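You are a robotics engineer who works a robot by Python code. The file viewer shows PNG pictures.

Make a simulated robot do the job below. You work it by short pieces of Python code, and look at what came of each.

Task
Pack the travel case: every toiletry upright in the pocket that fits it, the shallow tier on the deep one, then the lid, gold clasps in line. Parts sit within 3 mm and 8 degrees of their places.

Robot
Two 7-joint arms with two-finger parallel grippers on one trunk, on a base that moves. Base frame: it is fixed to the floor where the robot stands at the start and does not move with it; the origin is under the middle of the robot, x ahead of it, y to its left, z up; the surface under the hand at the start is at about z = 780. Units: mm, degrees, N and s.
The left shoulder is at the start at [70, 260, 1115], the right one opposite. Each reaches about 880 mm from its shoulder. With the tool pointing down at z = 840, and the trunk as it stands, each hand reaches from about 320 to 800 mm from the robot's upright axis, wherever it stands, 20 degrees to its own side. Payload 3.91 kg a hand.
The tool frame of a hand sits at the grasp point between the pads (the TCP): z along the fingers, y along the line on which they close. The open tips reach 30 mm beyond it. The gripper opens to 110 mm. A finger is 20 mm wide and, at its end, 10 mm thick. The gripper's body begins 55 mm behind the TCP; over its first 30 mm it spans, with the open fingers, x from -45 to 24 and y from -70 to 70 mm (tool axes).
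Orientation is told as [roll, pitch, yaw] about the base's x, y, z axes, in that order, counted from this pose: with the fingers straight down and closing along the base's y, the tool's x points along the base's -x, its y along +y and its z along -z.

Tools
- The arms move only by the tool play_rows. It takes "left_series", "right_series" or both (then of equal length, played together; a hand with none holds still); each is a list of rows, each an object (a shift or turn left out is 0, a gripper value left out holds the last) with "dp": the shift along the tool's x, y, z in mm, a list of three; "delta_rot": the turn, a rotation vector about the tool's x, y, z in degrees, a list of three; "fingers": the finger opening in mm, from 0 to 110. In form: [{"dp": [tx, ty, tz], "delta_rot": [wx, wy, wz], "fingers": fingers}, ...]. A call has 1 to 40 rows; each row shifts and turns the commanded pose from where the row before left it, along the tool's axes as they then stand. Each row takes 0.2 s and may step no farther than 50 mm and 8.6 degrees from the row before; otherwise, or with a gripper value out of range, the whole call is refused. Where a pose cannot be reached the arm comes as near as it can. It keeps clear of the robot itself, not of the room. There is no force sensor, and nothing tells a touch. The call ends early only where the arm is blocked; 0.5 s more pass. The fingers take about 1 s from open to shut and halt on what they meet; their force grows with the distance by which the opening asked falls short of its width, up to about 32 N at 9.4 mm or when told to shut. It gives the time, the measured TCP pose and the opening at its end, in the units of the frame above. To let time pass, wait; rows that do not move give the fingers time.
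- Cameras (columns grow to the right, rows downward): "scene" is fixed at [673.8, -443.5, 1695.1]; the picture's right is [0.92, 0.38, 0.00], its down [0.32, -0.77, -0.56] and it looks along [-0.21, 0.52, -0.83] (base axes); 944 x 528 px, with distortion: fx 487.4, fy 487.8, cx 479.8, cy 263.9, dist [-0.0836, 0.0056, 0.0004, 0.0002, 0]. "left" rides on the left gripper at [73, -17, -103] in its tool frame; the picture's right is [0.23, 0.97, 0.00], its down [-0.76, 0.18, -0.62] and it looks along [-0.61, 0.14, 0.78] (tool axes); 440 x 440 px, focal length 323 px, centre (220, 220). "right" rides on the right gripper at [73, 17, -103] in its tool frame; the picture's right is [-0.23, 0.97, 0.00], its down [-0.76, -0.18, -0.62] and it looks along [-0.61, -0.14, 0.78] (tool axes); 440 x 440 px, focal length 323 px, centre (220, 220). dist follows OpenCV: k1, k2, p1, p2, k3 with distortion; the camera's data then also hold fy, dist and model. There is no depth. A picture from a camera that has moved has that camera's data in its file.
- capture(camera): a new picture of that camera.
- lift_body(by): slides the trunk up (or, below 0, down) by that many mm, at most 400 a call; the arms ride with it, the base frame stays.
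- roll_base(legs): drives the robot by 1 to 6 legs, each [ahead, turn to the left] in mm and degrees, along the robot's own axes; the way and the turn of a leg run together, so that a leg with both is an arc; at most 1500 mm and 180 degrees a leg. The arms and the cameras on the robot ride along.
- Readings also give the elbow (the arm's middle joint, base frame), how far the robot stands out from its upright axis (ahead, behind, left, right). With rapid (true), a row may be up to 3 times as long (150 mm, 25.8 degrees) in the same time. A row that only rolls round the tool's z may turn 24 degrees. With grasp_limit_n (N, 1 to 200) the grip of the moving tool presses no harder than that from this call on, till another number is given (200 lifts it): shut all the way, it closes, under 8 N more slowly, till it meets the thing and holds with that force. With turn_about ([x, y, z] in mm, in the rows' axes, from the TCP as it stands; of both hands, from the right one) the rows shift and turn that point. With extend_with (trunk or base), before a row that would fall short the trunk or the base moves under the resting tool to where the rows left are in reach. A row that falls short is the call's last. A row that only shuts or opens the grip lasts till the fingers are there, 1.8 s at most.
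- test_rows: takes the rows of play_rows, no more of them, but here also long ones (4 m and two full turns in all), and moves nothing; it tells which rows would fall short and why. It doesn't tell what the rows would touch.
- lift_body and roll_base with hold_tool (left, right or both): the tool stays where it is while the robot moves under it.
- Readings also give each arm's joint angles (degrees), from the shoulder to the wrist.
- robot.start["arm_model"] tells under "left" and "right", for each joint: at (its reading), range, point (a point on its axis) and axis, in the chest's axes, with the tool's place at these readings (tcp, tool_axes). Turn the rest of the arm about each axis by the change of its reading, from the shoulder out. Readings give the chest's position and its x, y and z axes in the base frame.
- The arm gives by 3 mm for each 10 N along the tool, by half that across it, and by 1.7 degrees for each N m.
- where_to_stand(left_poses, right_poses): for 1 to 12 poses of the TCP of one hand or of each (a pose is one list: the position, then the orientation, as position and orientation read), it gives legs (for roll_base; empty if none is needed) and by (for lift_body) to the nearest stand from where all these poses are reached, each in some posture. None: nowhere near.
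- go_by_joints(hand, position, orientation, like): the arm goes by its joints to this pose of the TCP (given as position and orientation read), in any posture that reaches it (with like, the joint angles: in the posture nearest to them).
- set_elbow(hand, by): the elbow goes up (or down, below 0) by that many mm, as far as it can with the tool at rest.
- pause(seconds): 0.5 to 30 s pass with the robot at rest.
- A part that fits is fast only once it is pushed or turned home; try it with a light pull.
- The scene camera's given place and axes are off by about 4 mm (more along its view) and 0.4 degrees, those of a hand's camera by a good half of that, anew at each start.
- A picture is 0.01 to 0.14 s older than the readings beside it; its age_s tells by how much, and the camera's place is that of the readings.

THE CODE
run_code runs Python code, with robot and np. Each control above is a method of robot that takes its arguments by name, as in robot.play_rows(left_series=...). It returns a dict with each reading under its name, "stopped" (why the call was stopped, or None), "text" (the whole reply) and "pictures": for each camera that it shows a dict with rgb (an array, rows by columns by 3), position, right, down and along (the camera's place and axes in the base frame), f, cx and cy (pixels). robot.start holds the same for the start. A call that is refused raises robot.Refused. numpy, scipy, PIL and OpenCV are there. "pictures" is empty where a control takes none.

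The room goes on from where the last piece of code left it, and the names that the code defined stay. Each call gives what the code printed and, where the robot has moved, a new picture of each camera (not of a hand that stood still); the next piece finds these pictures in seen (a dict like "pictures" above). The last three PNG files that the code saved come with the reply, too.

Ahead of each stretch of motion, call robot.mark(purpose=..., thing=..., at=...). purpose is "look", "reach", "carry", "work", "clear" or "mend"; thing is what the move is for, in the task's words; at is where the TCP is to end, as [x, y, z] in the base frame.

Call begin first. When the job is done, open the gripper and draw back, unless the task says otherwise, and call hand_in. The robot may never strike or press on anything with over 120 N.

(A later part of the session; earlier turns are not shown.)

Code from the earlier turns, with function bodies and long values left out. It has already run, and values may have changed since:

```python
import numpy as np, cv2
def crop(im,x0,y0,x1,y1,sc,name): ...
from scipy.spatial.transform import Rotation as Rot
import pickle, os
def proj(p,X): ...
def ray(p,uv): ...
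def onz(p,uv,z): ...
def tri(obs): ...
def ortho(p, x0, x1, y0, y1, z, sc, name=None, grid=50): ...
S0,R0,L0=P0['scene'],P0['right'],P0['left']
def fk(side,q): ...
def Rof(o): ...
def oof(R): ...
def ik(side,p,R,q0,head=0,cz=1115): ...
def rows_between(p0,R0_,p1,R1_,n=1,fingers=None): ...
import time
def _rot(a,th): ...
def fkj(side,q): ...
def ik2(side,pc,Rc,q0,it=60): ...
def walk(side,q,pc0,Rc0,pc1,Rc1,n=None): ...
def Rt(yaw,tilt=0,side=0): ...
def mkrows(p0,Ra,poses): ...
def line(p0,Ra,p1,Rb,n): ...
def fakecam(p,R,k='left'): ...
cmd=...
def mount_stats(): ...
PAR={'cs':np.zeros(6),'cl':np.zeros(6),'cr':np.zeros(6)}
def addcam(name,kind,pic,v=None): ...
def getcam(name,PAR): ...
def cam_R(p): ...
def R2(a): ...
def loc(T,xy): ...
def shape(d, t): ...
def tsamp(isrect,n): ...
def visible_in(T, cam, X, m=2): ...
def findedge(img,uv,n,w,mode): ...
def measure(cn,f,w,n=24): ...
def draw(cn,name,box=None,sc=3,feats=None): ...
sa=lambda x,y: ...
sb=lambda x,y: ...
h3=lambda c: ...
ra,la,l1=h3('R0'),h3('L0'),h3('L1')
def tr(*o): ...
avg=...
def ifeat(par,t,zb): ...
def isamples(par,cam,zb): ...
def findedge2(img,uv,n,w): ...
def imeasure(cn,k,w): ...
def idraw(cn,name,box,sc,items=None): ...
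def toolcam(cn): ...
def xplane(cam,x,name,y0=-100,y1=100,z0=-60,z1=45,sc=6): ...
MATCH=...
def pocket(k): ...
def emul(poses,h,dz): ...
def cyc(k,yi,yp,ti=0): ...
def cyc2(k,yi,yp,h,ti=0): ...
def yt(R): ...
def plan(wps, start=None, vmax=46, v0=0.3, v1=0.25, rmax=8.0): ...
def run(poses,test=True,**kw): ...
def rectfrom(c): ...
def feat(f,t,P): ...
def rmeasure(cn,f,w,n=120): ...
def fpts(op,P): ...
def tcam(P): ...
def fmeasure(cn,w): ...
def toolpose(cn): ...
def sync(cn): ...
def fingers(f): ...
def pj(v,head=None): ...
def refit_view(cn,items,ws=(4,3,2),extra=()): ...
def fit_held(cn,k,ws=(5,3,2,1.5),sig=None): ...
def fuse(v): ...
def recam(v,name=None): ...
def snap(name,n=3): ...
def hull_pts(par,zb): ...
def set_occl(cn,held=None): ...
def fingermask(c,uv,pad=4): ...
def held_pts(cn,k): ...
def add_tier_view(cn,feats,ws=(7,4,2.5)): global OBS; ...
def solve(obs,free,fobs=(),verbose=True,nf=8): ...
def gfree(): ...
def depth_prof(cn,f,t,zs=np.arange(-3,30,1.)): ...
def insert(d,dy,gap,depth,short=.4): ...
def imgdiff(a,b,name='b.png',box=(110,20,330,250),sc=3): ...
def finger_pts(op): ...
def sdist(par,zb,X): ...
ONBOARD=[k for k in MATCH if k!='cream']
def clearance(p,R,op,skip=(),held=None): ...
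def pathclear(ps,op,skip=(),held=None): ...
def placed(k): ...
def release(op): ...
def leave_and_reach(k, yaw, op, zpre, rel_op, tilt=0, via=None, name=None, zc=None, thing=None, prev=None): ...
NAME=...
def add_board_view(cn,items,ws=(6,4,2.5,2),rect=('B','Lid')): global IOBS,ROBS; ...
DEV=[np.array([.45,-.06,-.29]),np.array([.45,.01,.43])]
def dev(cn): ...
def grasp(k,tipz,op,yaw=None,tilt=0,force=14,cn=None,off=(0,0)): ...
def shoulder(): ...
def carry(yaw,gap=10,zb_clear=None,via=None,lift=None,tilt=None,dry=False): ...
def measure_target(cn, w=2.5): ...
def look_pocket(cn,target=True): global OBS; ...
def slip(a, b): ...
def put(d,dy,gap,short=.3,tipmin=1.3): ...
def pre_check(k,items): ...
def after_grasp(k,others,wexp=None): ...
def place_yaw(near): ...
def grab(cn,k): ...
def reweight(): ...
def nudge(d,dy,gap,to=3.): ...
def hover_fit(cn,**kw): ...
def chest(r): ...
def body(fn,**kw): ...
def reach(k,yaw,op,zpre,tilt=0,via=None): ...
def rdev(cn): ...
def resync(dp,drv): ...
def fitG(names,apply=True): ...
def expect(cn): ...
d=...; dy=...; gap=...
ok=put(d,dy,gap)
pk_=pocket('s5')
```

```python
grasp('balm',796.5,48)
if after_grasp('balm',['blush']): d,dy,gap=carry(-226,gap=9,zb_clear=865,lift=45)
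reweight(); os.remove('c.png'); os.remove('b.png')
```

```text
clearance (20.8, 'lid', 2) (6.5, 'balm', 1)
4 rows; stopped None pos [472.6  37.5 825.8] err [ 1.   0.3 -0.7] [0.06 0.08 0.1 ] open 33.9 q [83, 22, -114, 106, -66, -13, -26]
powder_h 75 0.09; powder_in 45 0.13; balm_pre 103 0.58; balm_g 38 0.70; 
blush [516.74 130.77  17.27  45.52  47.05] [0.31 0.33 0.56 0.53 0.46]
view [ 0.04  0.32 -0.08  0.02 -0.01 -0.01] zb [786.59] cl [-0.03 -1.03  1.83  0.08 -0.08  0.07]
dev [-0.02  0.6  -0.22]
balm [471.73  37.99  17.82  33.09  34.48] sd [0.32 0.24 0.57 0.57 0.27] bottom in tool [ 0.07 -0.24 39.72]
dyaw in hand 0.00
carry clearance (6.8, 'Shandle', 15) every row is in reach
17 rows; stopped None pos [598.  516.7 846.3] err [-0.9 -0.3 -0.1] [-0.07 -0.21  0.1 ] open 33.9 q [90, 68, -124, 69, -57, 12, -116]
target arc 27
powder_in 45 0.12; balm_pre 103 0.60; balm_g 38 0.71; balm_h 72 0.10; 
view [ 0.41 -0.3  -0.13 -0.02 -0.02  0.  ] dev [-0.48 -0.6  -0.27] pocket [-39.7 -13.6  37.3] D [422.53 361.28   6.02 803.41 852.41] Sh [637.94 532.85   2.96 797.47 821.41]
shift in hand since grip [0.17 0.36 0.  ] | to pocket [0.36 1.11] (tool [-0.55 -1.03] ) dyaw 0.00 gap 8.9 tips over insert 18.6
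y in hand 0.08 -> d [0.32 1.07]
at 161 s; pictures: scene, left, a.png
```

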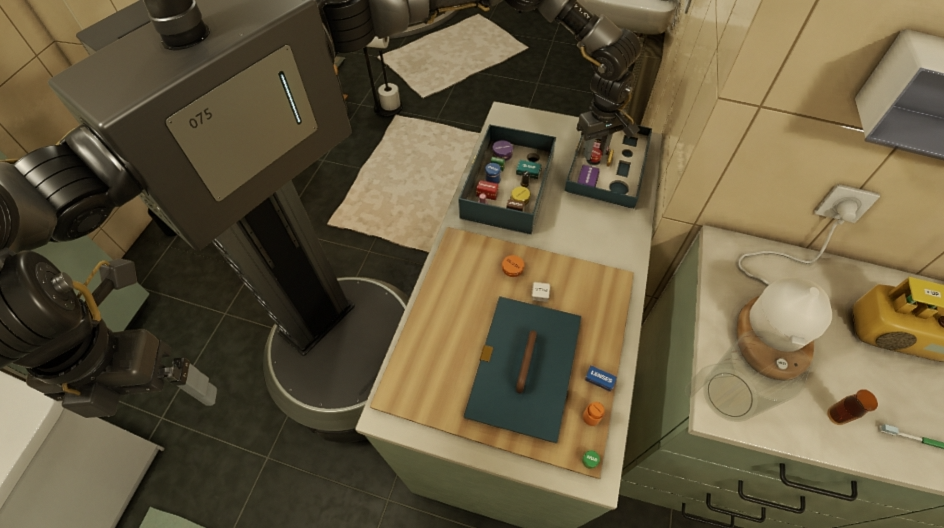

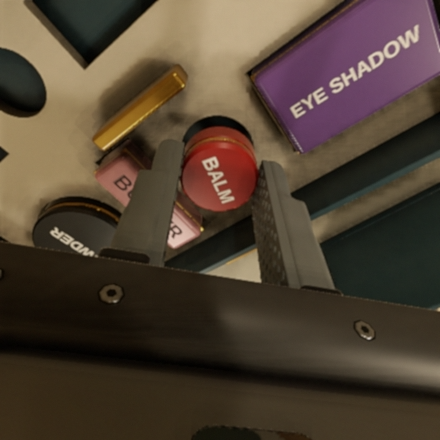

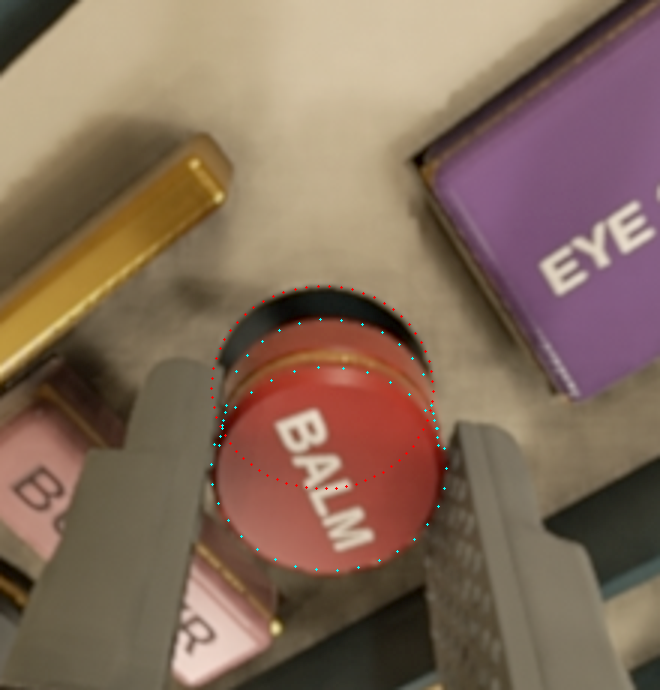

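```python
ok=put(d,dy,gap)
L0c=getcam('L0',PAR); Sc=getcam('S',PAR)
print('counter back edge',onz(L0c,[la(*x)[1] for x in((250,562),(600,598),(622,602),(900,630),(1100,648),(1245,664))],780).round(0).tolist())
print('scene',onz(Sc,[sb(*x)[1] for x in((1335,235),(1300,540),(1268,890))],780).round(0).tolist())
for z in (780,): print('wall base',onz(Sc,[[662,135],[655,215],[663,218]],z).round(0).tolist())
print('tile joint',tr(la(943,712),('S',np.array([690,100.]))) )
crop(avg,620,0,780,260,5,'a.png'); crop(L0['rgb'],180,180,440,300,5,'b.png')
```

```text
short of floor 0.3
4 rows; stopped None pos [599.7 518.5 828.8] err [ 0.6  0.7 -1. ] [-0.07 -0.21  0.1 ] open 33.9 q [87, 67, -124, 67, -55, 13, -116]
in: bottom vs pocket [ 0.61  0.97 -8.1 ] dev [ 0.21  0.31 -0.66] slip px [1. 0. 0.] opening 33.9
counter back edge [[808.0, 161.0, 780.0], [789.0, 343.0, 780.0], [789.0, 355.0, 780.0], [772.0, 508.0, 780.0], [759.0, 622.0, 780.0], [750.0, 708.0, 780.0]]
scene [[752.0, 712.0, 780.0], [771.0, 512.0, 780.0], [792.0, 322.0, 780.0]]
wall base [[753.0, 706.0, 780.0], [786.0, 410.0, 780.0], [806.0, 408.0, 780.0]]
tile joint (array([729.3, 483.8, 996.6]), [[19.8, 61.3], [-26.3, 20.0]])
at 163 s; pictures: scene, left, c.png, a.png, b.png
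```

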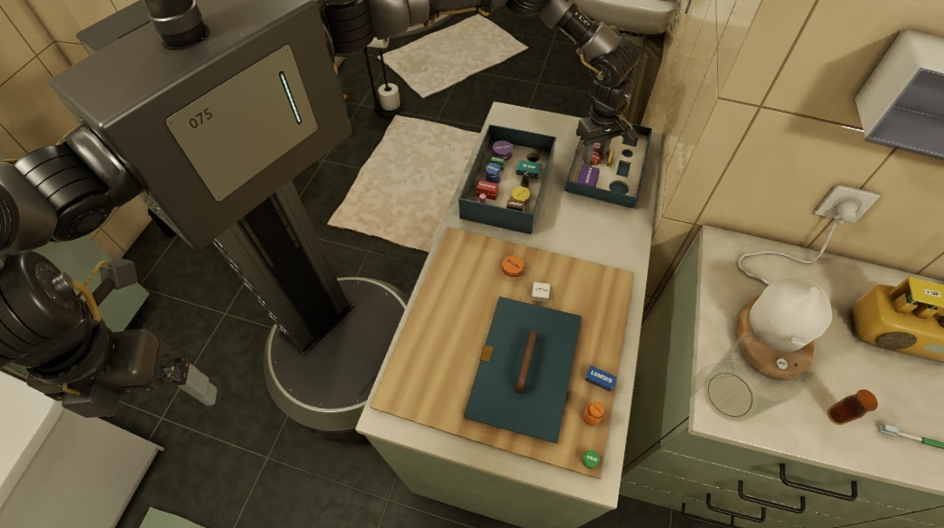

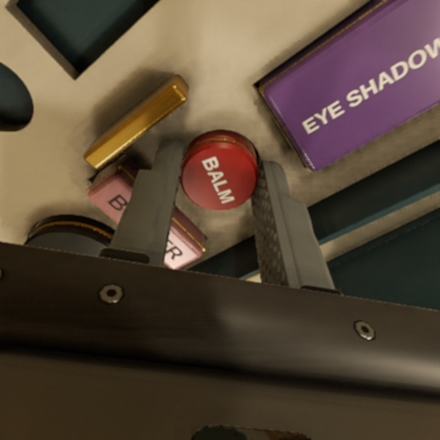

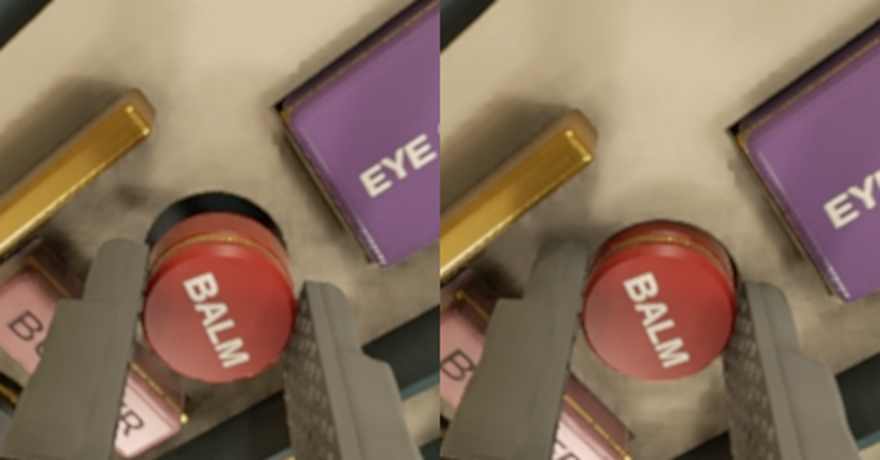

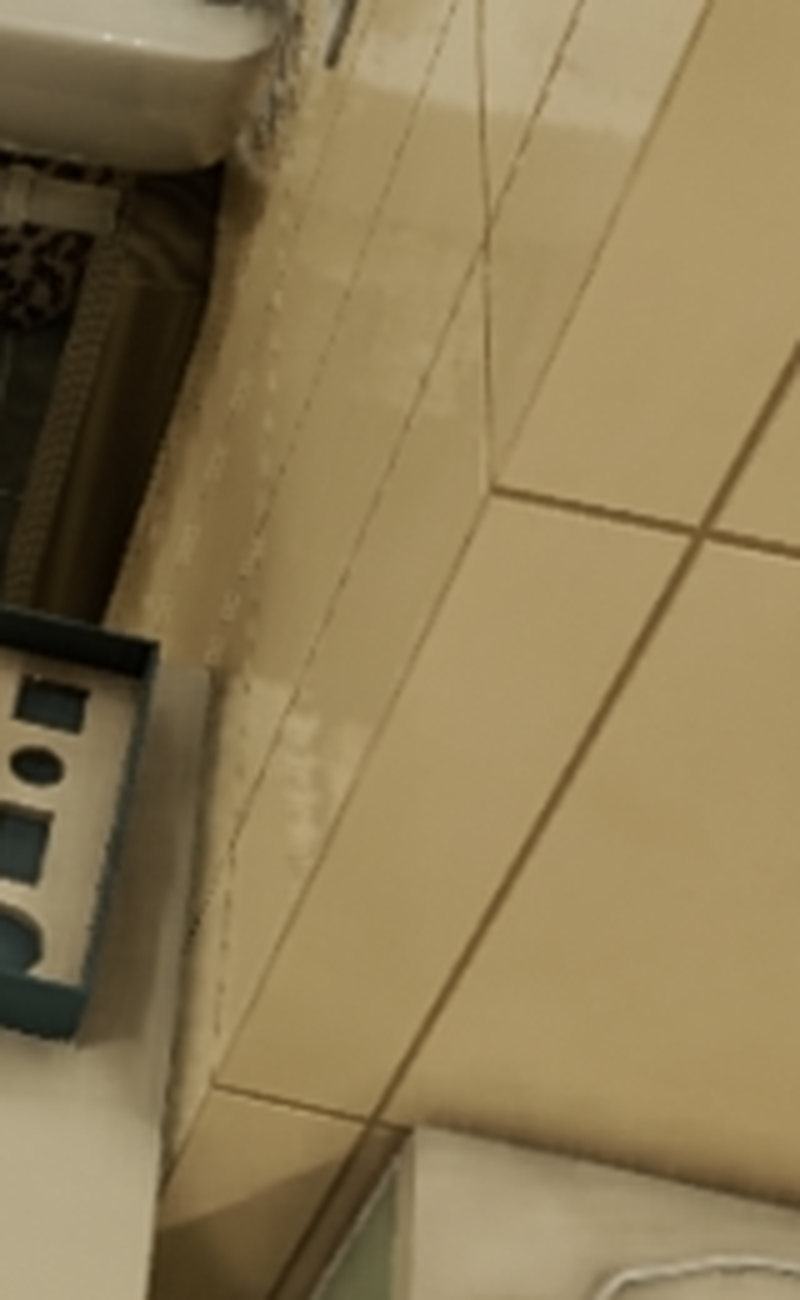

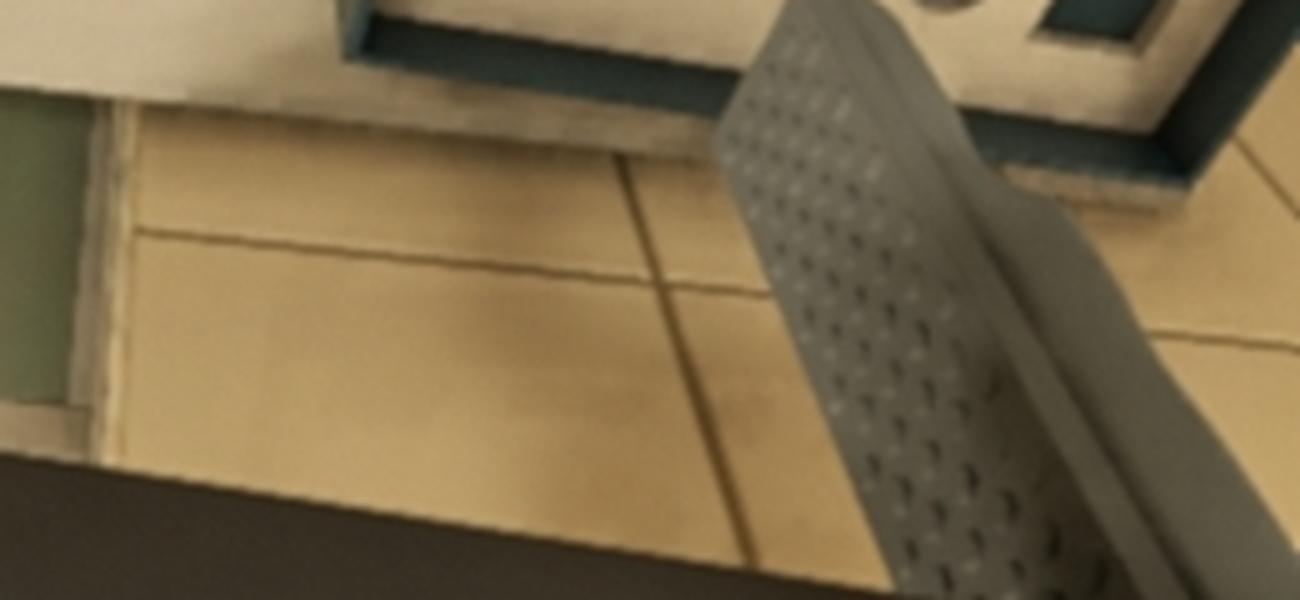

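```python
print(tr(('L0',np.array([180+135/5-.5,180+232/5-.5])),('S',np.array([620+215/5-.5,1083/5-.5]))))
leave_and_reach('blush',-250,61,855,39.5,zc=897); pre_check('blush',['blush','pills']); reweight()
c=cmd[0]; pk_=pocket('s8')
print(robot.test_rows(left_series=mkrows(cmd[0],cmd[1],[([c[0],c[1],826],cmd[1],None),([c[0],c[1],890],cmd[1],None),([*pk_[:2],890],Rt(-267),None),([*pk_[:2],829],Rt(-267),None)]))['text'])
```

```text
(array([795.1, 358.2, 837.9]), [[0.2, 0.4], [-0.2, 0.2]])
path clearance (4.6, 'Shandle', 0) own (2.1, 'balm*', 0)
1 rows; stopped None pos [599.8 518.5 828.6] err [ 0.7  0.7 -1.2] [-0.07 -0.21  0.1 ] open 40.0 q [87, 67, -124, 67, -55, 13, -116]
14 rows; stopped None pos [517.  130.1 854.7] err [ 0.3 -0.7 -0.3] [0.15 0.16 0.1 ] open 61.1 q [86, 37, -112, 108, -68, -10, -74]
balm_g 38 0.71; balm_h 72 0.10; balm_in 39 0.07; blush_pre 79 0.47; 
blush [516.77 130.97  17.4   45.89  47.42] [0.28 0.29 0.54 0.47 0.35]
pills [594.09  89.96  19.53  13.34  34.51  35.  ] [0.26 0.24 0.54 0.8  0.36 0.33]
view [ 0.12 -0.19 -0.04 -0.01 -0.   -0.01] zb [786.64] cl [-0.01 -1.04  1.76  0.09 -0.08  0.07]
moved [0.  0.2 0.2 0.4 0.4]
every row is in reach
at 166 s; pictures: scene, left, a.png
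```

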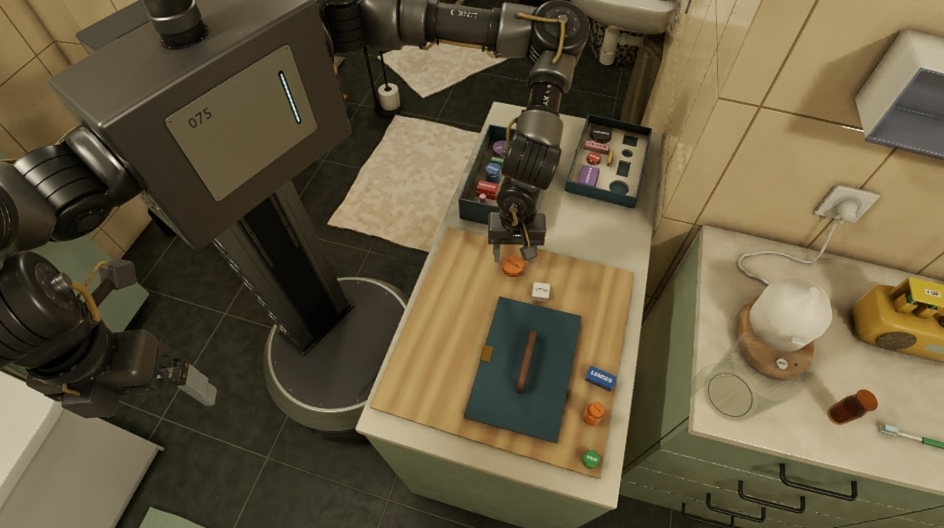

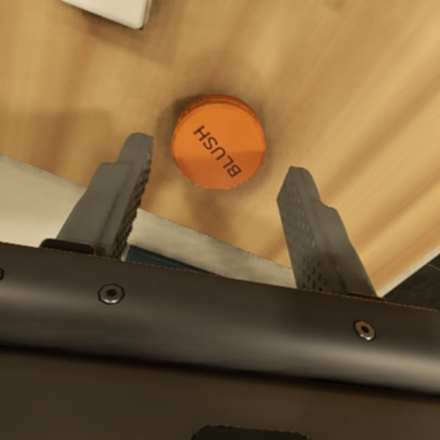

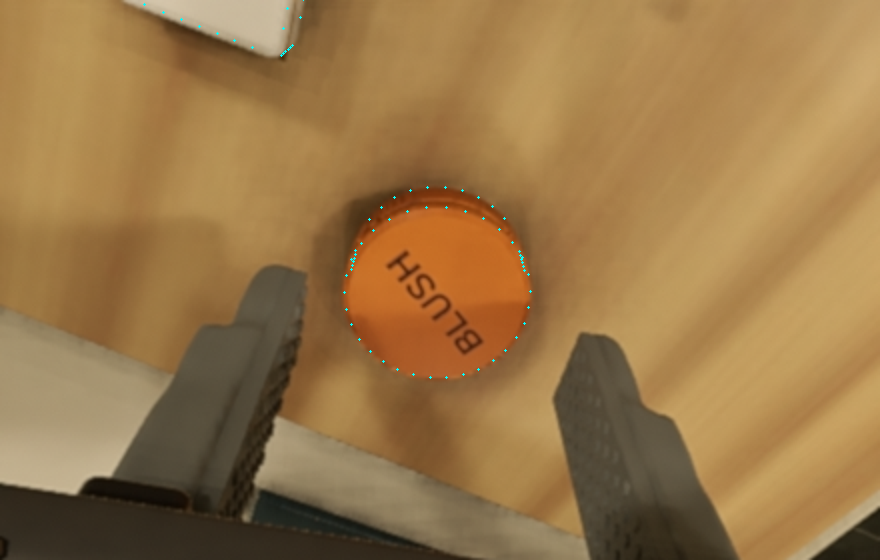

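```python
grasp('blush',796.5,61)
if after_grasp('blush',['pills']): d,dy,gap=carry(-264,gap=9,zb_clear=845,lift=35)
reweight(); os.remove('c.png'); os.remove('b.png')
```

```text
clearance (35.9, 'pills', 1) (6.8, 'blush', 1)
4 rows; stopped None pos [516.8 131.2 825.8] err [ 0.1  0.1 -1. ] [0.  0.  0.1] open 47.2 q [83, 36, -114, 105, -64, -12, -77]
balm_h 72 0.10; balm_in 39 0.07; blush_pre 79 0.57; blush_g 21 0.54; 
pills [594.14  90.1   19.75  13.49  34.43  35.09] [0.25 0.23 0.52 0.76 0.36 0.33]
view [ 0.25 -0.43 -0.14 -0.02 -0.01 -0.01] zb [786.69] cl [-0.   -1.04  1.72  0.09 -0.07  0.07]
dev [-0.12 -0.37 -0.74]
blush [516.52 130.84  17.52  46.25  47.86] sd [0.23 0.3  0.57 0.52 0.3 ] bottom in tool [-0.14  0.08 39.36]
dyaw in hand 0.00
carry clearance (9.4, 'Shwall', 11) every row is in reach
13 rows; stopped None pos [682.1 448.1 847.3] err [-0.4 -0.   1. ] [0.09 0.11 0.  ] open 47.2 q [87, 51, -125, 50, -59, 21, -152]
target arc 26
balm_in 39 0.07; blush_pre 79 0.58; blush_g 21 0.51; blush_h 48 0.10; 
view [ 0.23  0.52  0.28  0.03 -0.01 -0.01] dev [-0.84  0.77  0.14] pocket [ 40.1 -86.7  50. ] D [422.56 361.3    6.01 803.45 852.55] Sh [637.99 532.78   2.93 797.54 821.65]
shift in hand since grip [ 0.15 -0.35 -0.  ] | to pocket [ 0.6  -0.67] (tool [ 0.73 -0.53] ) dyaw 0.00 gap 9.6 tips over insert 18.9
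y in hand -0.20 -> d [ 0.72 -0.66]
at 172 s; pictures: scene, left, a.png
```

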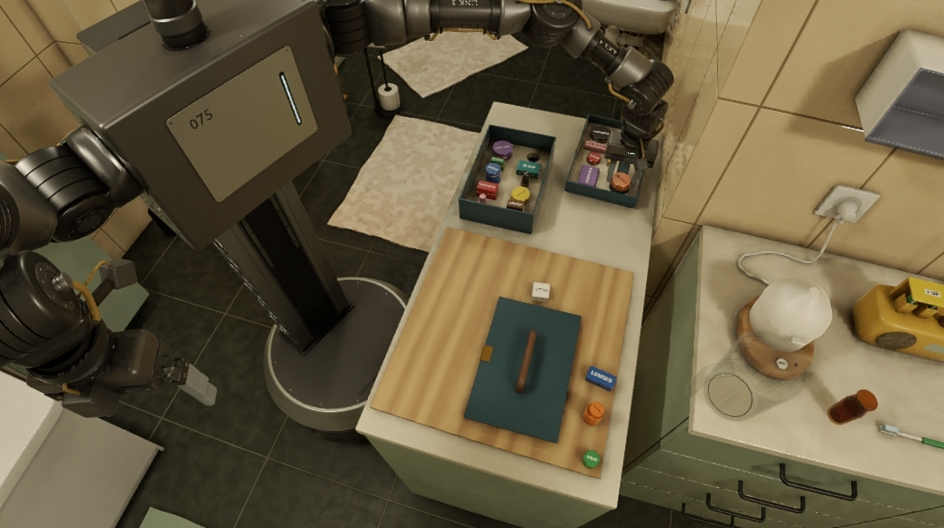

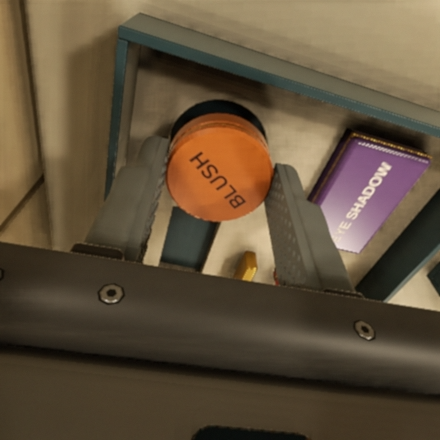

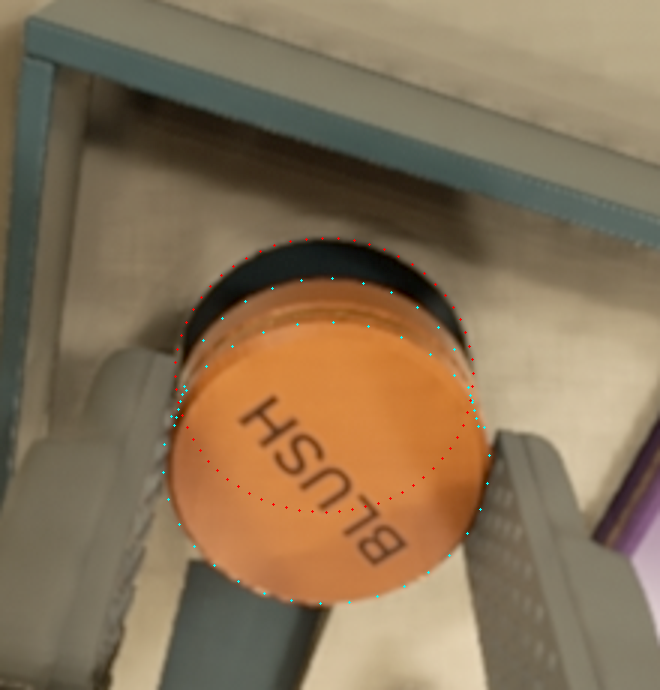

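```python
ok=put(d,dy,gap); os.remove('c.png')
def cyc3(k,yi,yp,ti=0,tp=None,zc=None):
    tp=ti if tp is None else tp
    a=PAR[k]; b=pocket(MATCH[k]); tz=796.5 if MATCH[k][0]=='s' else 815; zc=zc or (856 if MATCH[k][0]=='s' else 895)
    f=lambda xy,z,y,t:(np.r_[xy,z]-Rt(y,t)@[0,0,30],Rt(y,t))
    pre=[f(a[:2],tz+30,yi,ti),f(a[:2],tz,yi,ti),f(a[:2],tz+30,yi,ti)]
    return pre+[f(a[:2]*.75+b[:2]*.25-[15,0],zc,yi*.75+yp*.25,tp),f(b[:2],zc-10,yp,tp),f(b[:2],tz+2,yp,tp),f(b[:2],zc-10,yp,tp)]
def start(h):
    S=269*np.array([np.cos(np.radians(75+h)),np.sin(np.radians(75+h))])
    return [(np.r_[S+500*np.array([np.cos(np.radians(h+15)),np.sin(np.radians(h+15))]),900],Rt(-180+h+16))]
t0=time.time()
for h,dz in((-34,130),(-38,130),(-42,130),(-38,80),(-42,80),(-46,80)):
    print(h,dz,'pills',emul(start(h)+cyc3('pills',-76.5,-87),h,dz),'lens',emul(start(h)+cyc3('lens',-185,-87),h,dz),'green',[emul(start(h)+cyc3('green',-210,-87,t),h,dz) for t in(-8,-15)],'orange',[emul(start(h)+cyc3('orange',-150,-84,0)[:3],h,dz),emul(start(h)+cyc3('orange',-150,-84,0),h,dz)])
print(time.time()-t0)
```

```text
short of floor 0.3
4 rows; stopped None pos [683.2 447.  829.4] err [ 0.3 -0.8  0.1] [0.08 0.21 0.1 ] open 47.2 q [84, 49, -125, 48, -57, 22, -152]
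in: bottom vs pocket [-0.43 -0.76 -7.96] dev [-0.67 -0.42 -0.35] slip px [0.99 0.   0.  ] opening 47.2
-34 130 pills ok lens ok green ['r2:j3/34', 'ok'] orange ['r2:j3/3', 'r2:j3/3']
-38 130 pills ok lens ok green ['r2:j3/9', 'ok'] orange ['ok', 'ok']
-42 130 pills r7:the arm is stretched/7 lens ok green ['ok', 'ok'] orange ['ok', 'ok']
-38 80 pills ok lens ok green ['ok', 'ok'] orange ['ok', 'r6:j3, 5/277']
-42 80 pills ok lens ok green ['ok', 'ok'] orange ['ok', 'r6:j3, 5/323']
-46 80 pills r7:j3/32 lens ok green ['ok', 'ok'] orange ['ok', 'r6:j3, 5/366']
15.029078006744385
at 173 s; pictures: scene, left
```

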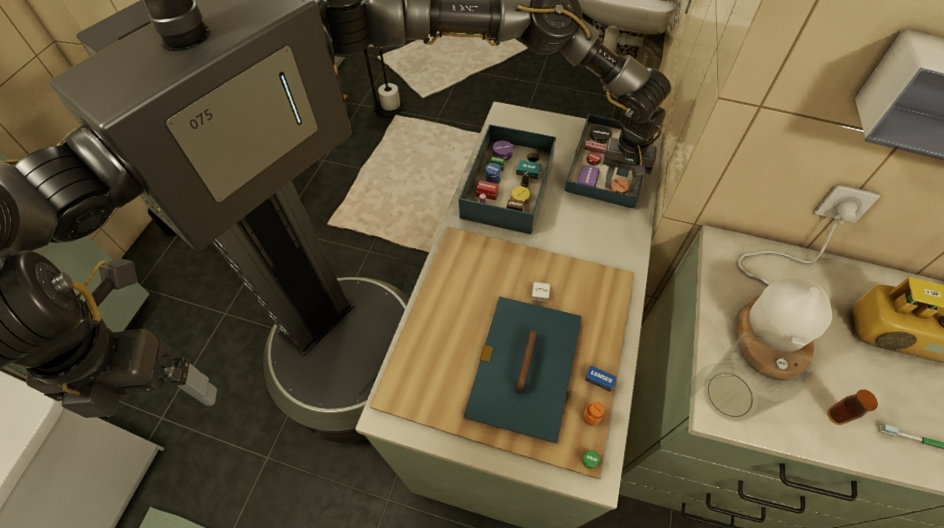

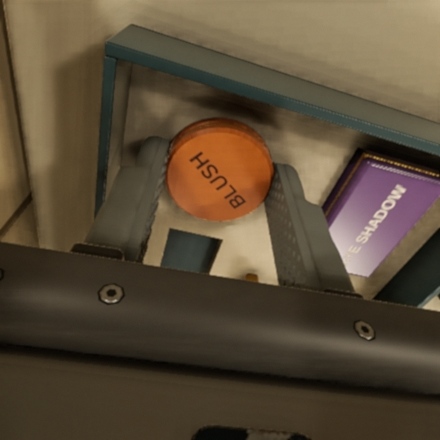

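```python
Sc=getcam('S',PAR)
for z in(700,740,780,820,860): print(z,onz(Sc,[[703,226],[691,432],[730,395],[706,395],[754,395],[790,345],[760,360]],z).round(0).tolist())
crop(avg,660,220,860,460,5,'a.png')
print('corner',tr(('L0',np.array([180+88/5-.5,180+405/5-.5])),('S',np.array([703,226.]))))
```

```text
700 [[922.0, 496.0, 700.0], [974.0, -52.0, 700.0], [1041.0, 56.0, 700.0], [992.0, 37.0, 700.0], [1091.0, 74.0, 700.0], [1160.0, 225.0, 700.0], [1096.0, 162.0, 700.0]]
740 [[912.0, 458.0, 740.0], [962.0, -68.0, 740.0], [1026.0, 36.0, 740.0], [979.0, 18.0, 740.0], [1074.0, 54.0, 740.0], [1141.0, 198.0, 740.0], [1079.0, 138.0, 740.0]]
780 [[902.0, 421.0, 780.0], [950.0, -84.0, 780.0], [1011.0, 16.0, 780.0], [966.0, -2.0, 780.0], [1057.0, 33.0, 780.0], [1121.0, 171.0, 780.0], [1062.0, 113.0, 780.0]]
820 [[892.0, 383.0, 820.0], [938.0, -100.0, 820.0], [997.0, -5.0, 820.0], [953.0, -21.0, 820.0], [1040.0, 12.0, 820.0], [1102.0, 144.0, 820.0], [1045.0, 89.0, 820.0]]
860 [[882.0, 345.0, 860.0], [926.0, -115.0, 860.0], [982.0, -25.0, 860.0], [940.0, -40.0, 860.0], [1024.0, -9.0, 860.0], [1082.0, 117.0, 860.0], [1028.0, 64.0, 860.0]]
corner (array([883.9, 362.9, 832.5]), [[1.6, 3.9], [-2.6, 1.9]])
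at 173 s; pictures: a.png
```

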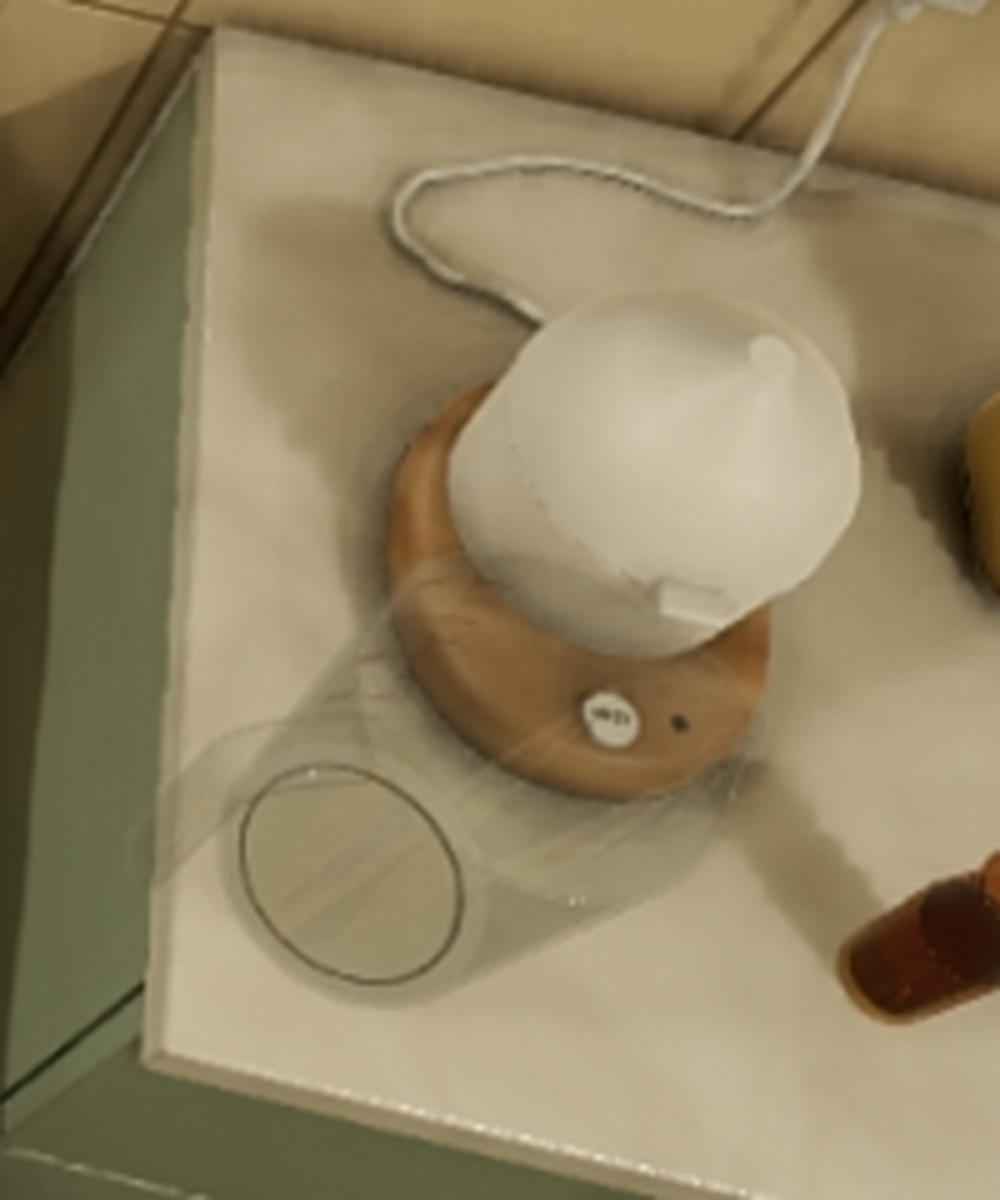

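```python
BODY=np.array([[x,y,z] for x in(-24,24) for y in(-72,0,72) for z in(-55,-110)]+[[-47,y,z] for y in(-25,25) for z in(-55,-110)]+[[x,y,z] for x in(60,108) for y in(-48,10) for z in(-85,-140)]+[[58*np.cos(a),58*np.sin(a),z] for a in np.arange(8)*np.pi/4 for z in(-130,-230)],float)
def roomclear(p,R):
    X=BODY@R.T+p; l=(X[:,:2]-[795,358])@R2(6.2); q=np.c_[-l[:,0],-l[:,1]]
    wall=np.linalg.norm(np.maximum(q,0),axis=1)+np.minimum(q.max(1),0)
    o={'wall':wall.min(),'vanity':sdist(np.array([1110,150,0,6,400,480.]),837,X).min(),'jug':min(sdist(np.array([985,-13,0,150,150.]),1010,X).min(),sdist(np.array([915,-65,0,60,60.]),990,X).min())}
    return min((round(float(v),1),k) for k,v in o.items())
_pc0=pathclear
def pathclear(ps,op,skip=(),held=None):
    r=min(roomclear(p,R)+(i,) for i,(p,R,f) in enumerate(ps)); a=_pc0(ps,op,skip,held)
    if r[0]<30: print('room',r)
    return a if r[0]>10 else min(a,(r[0]-10,)+r[1:])
placed('blush'); c=cmd[0].copy(); y,t=yt(cmd[1])
ps=plan([([c[0],c[1],885],y,0,25,53),([675,320,895],-250,0,80,42),([725,150,900],-188,-12,0,42)],v0=.25)
ps=[(p,R,53 if np.linalg.norm(p[:2]-c[:2])<40 else f) for p,R,f in ps]
print(pathclear(ps[1:],53,['blush']),robot.test_rows(left_series=mkrows(cmd[0],cmd[1],ps))['text'])
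for h in range(0,-23,-4):
    M=Rot.from_euler('z',h,degrees=True).as_matrix(); print(h,roomclear(M@ps[-1][0],M@ps[-1][1]),clearance(M@ps[-1][0],M@ps[-1][1],42)[0])
```

```text
room (29.9, 'wall', 0)
(6.2, 'Shwall', 0) every row is in reach
0 (146.5, 'wall') (92.0, 'lid')
-4 (112.2, 'jug') (77.2, 'lid')
-8 (91.5, 'jug') (76.2, 'lid')
-12 (69.6, 'jug') (64.5, 'lens')
-16 (51.2, 'jug') (47.5, 'orange')
-20 (63.8, 'jug') (42.2, 'orange')
at 173 s; pictures: scene
```

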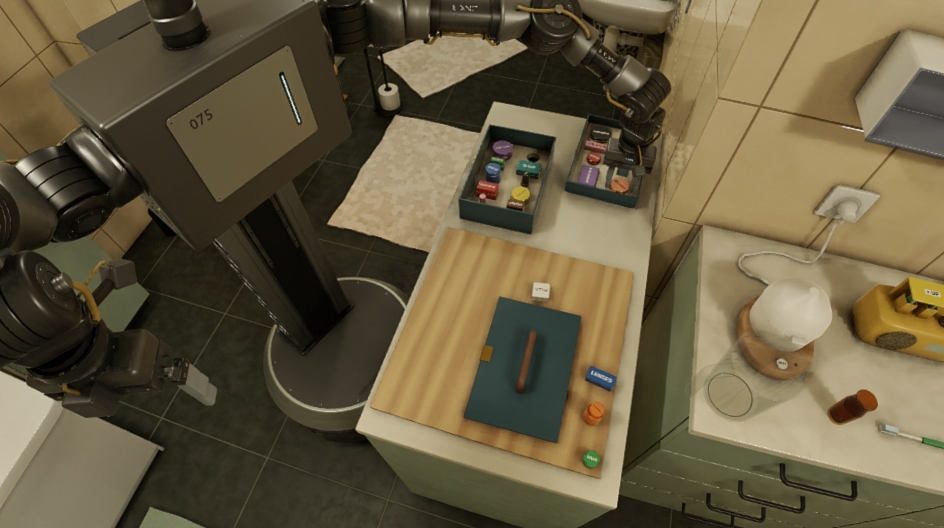

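```python
robot.mark(purpose='clear',thing='blush',at=c.tolist()); run([fingers(53)],test=False)
robot.mark(purpose='reach',thing='green tin',at=[778,-200,826]); run(ps,test=False)
r=body(robot.roll_base,legs=[[0,-22.3]])
snap('turn2'); set_occl('turn2'); add_board_view('turn2',['green','orange','lens']); reweight(); print(dev('turn2').round(2),rdev('turn2'),np.round(yt(cmd[1]),1))
idraw('turn2','a.png',(0,0,440,280),3,ONBOARD)
```

```text
1 rows; stopped None pos [681.4 447.4 829.7] err [-1.5 -0.4  0.4] [0.09 0.11 0.1 ] open 53.3 q [84, 50, -125, 48, -57, 22, -152]
14 rows; stopped None pos [725.6 150.3 900.5] err [0.6 0.3 0.5] [-0.07  0.21  0.38] open 42.1 q [86, 33, -100, 67, -69, -6, -48]
stopped None chest [ 1.2000e+00 -3.0000e-01  1.2424e+03] head -38.59 tcp [726.8, -144.6, 900.3] err [-1.  -1.5  0.1] [0.03 0.11 0.19]
blush_g 21 0.82; blush_h 48 0.09; blush_in 19 0.06; turn2 140 0.30; 
green [ 783.98 -203.86   19.73   26.13   26.05] [0.47 0.5  2.04 0.73 0.59]
orange [ 766.01 -125.95   48.12   33.36   27.47] [0.43 0.71 3.32 1.56 0.65]
lens [762.35 -49.4   16.44  -5.27  53.2   26.59] [0.41 0.73 1.52 1.33 0.65 0.74]
view [ 0.55  0.45  0.25  0.04 -0.06  0.01] zb [786.74] cl [-0.   -0.97  1.64  0.09 -0.09  0.09]
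[-1.4  -0.88 -0.01] (array([-0.01,  0.14,  0.19]), array([0.03, 0.11, 0.19]), array([0.06, 0.14, 0.28])) [-210.9  -12. ]
at 179 s; pictures: scene, right, left, a.png
```

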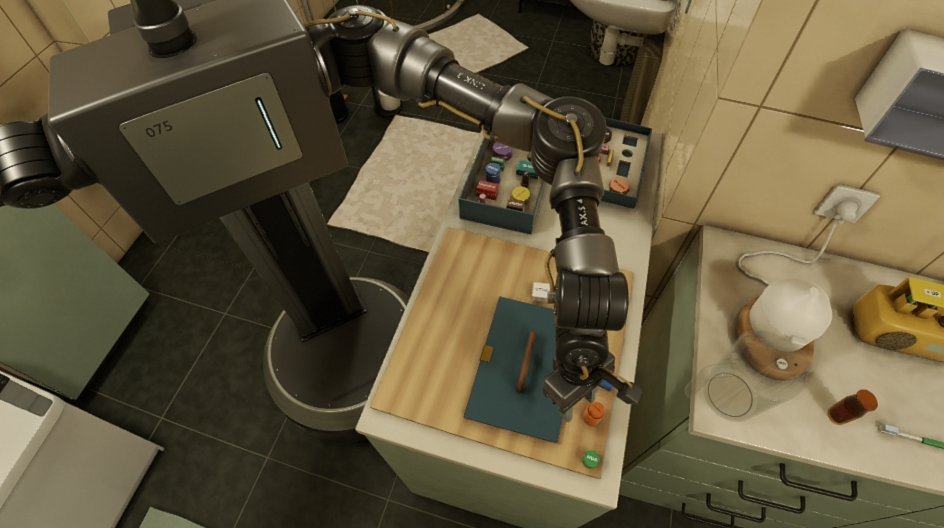

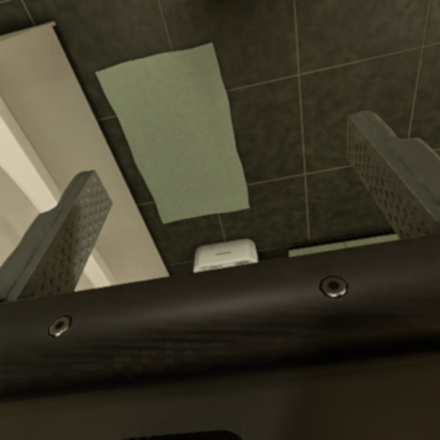

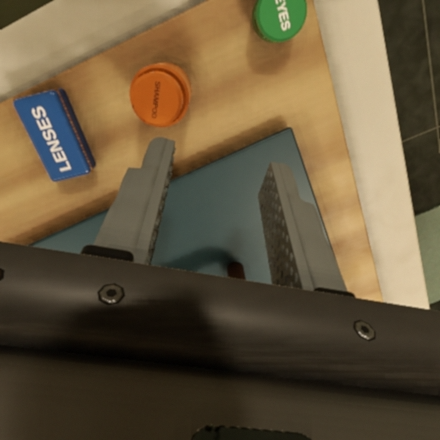

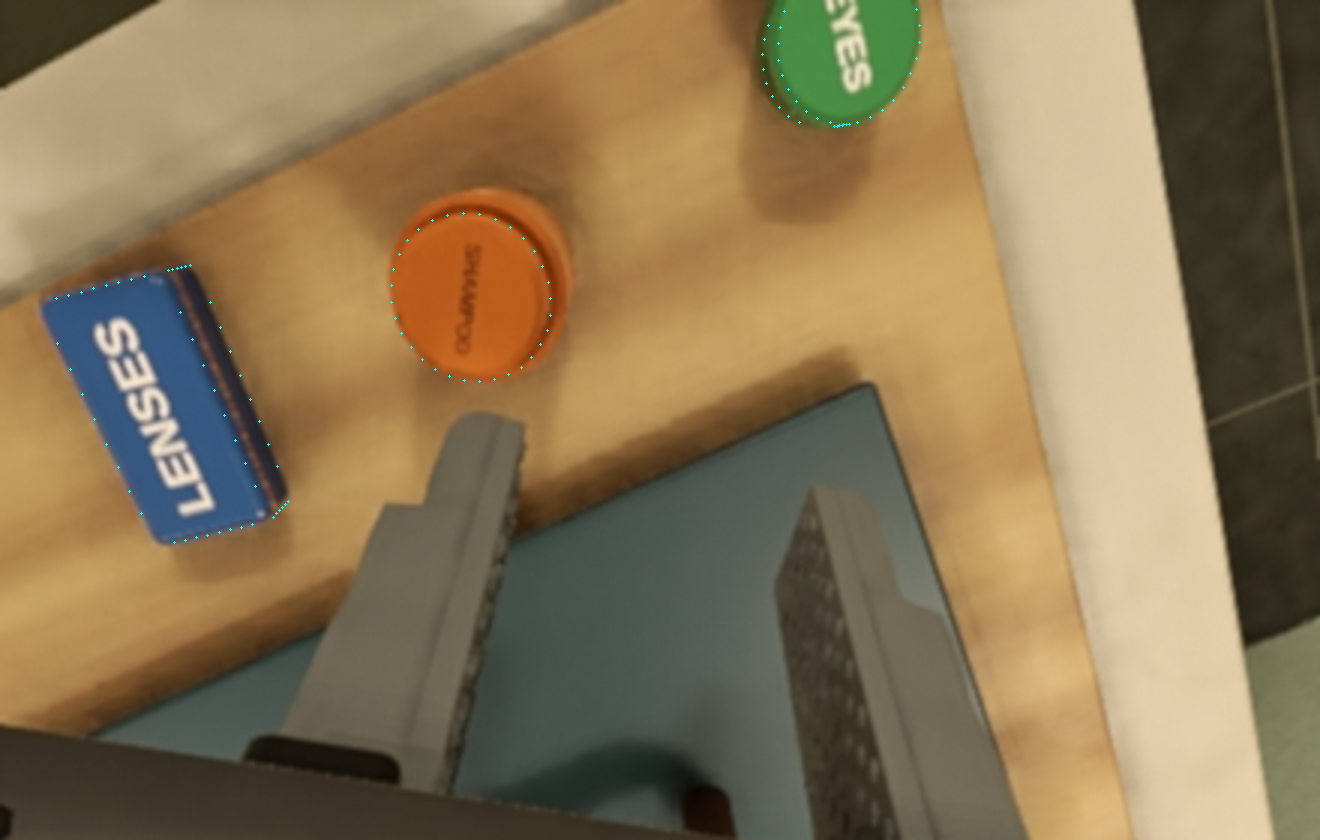

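```python
NAME.update(green='eye cream tin',orange='shampoo')
resync(np.array([-1.1,-.9,0]),[0,.13,.2])
a=PAR['green']; f=lambda xy,z,y,t:(np.r_[xy,z]-Rt(y,t)@[0,0,30],Rt(y,t),None); b=pocket('s4')
for t in(-10,-12,-14):
    print(t,robot.test_rows(left_series=mkrows(cmd[0],cmd[1],[f(a[:2],828,-211,t),f(a[:2],798,-211,t),f(a[:2],835,-211,t),f([720,-120],865,-195,t),f([670,300],860,-110,t),f(b[:2],850,-87,t),f(b[:2],800,-87,t),f(b[:2],850,-87,t)]))['text'])
reach('green',-211,41,858,tilt=-12,via=[([765,-192,885],-211,-12,25,41)]); pre_check('green',['green','orange']); reweight(); print(dev('green_pre').round(2),rdev('green_pre'))
```

```text
-10 every row is in reach
-12 every row is in reach
-14 every row is in reach
(21.7, 'green', 4)
5 rows; stopped None pos [ 778.6 -200.   857.5] err [-0.   0.7  0.2] [0.02 0.22 0.28] open 41.2 q [81, 8, -124, 16, -57, 25, -60]
blush_h 48 0.09; blush_in 19 0.06; turn2 140 0.32; green_pre 54 0.27; 
green [ 784.62 -203.29   20.32   27.     27.6 ] [0.43 0.36 1.52 0.54 0.48]
orange [ 766.04 -125.71   48.25   33.51   27.3 ] [0.53 0.87 3.38 1.58 0.87]
view [-0.24  0.22  0.2   0.02  0.02  0.  ] zb [786.77] cl [ 0.01 -0.92  1.58  0.09 -0.09  0.08]
moved [0.6 0.6 0.6 0.9 1.6]
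[-0.44  0.54 -0.41] (array([0.07, 0.18, 0.16]), array([0.02, 0.22, 0.28]), array([0.12, 0.28, 0.22]))
at 181 s; pictures: scene, left, a.png
```

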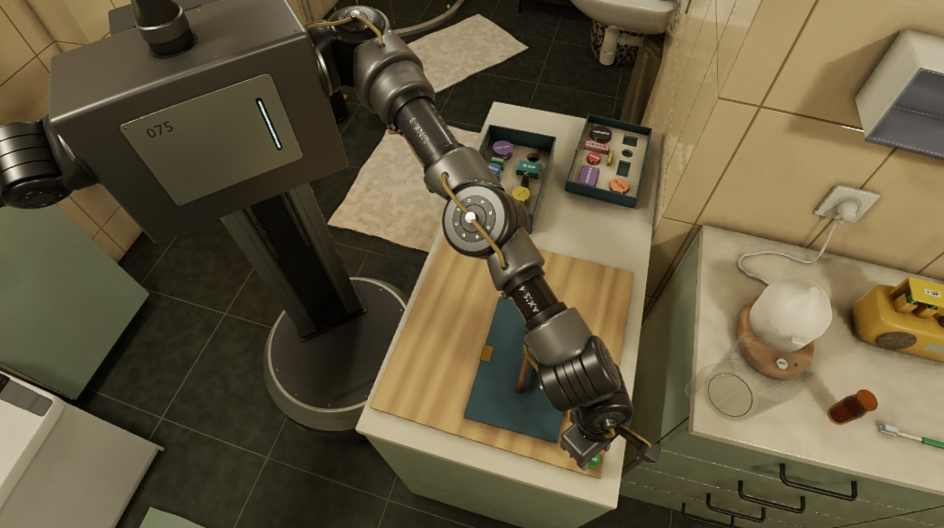

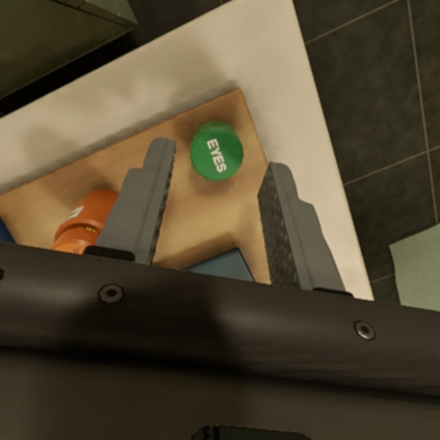

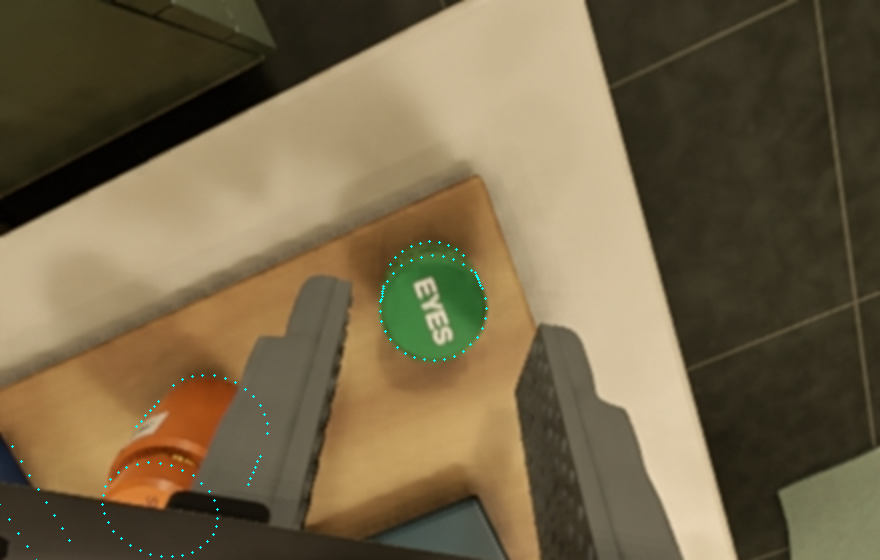

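```python
grasp('green',798.3,41,tilt=-12)
if after_grasp('green',['orange']): d,dy,gap=carry(-87,gap=9,zb_clear=852,lift=35,via=[(725,-150,-200,60),(655,280,-115,150)])
reweight(); os.remove('c.png')
```

```text
clearance (27.0, 'orange', 2) (6.6, 'green', 1)
4 rows; stopped None pos [ 777.6 -199.2  827.8] err [-1.9  1.2 -0.2] [-0.01  0.36 -0.14] open 27.1 q [78, 6, -137, 15, -47, 34, -50]
blush_in 19 0.06; turn2 140 0.30; green_pre 54 0.46; green_g 8 0.30; 
orange [ 765.86 -125.89   48.62   32.8    27.29] [0.48 0.73 3.14 1.13 0.84]
view [-0.06 -0.12 -0.03 -0.01  0.   -0.  ] zb [786.78] cl [ 0.01 -0.93  1.58  0.09 -0.08  0.08]
dev [-0.4   0.22 -0.86]
green [ 784.79 -203.6    20.57   26.92   28.08] sd [0.26 0.23 0.76 0.46 0.3 ] bottom in tool [-1.79 -0.05 40.88]
dyaw in hand 0.00
room (22.5, 'wall', 21)
carry clearance (12.0, 'Shandle', 23) every row is in reach
24 rows; stopped None pos [676.  571.3 848.7] err [-0.4  1.3  1.2] [-0.2   0.09 -0.08] open 27.1 q [74, 88, -120, 48, -54, 16, 11]
target arc 19
turn2 140 0.30; green_pre 54 0.46; green_g 8 0.30; green_h 69 0.10; 
view [-0.37 -0.27 -0.25 -0.02  0.02  0.01] dev [-0.52  0.77  0.33] pocket [40.  42.  30.1] D [422.6  361.29   6.01 803.61 852.74] Sh [638.12 532.75   2.93 797.69 821.8 ]
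shift in hand since grip [-0.05 -0.22 -0.01] | to pocket [ 0.74 -0.64] (tool [-0.66  0.7 ] ) dyaw 0.00 gap 9.8 tips over insert 20.2
y in hand -0.35 -> d [ 0.53 -0.65]
at 188 s; pictures: scene, left, b.png, a.png
```

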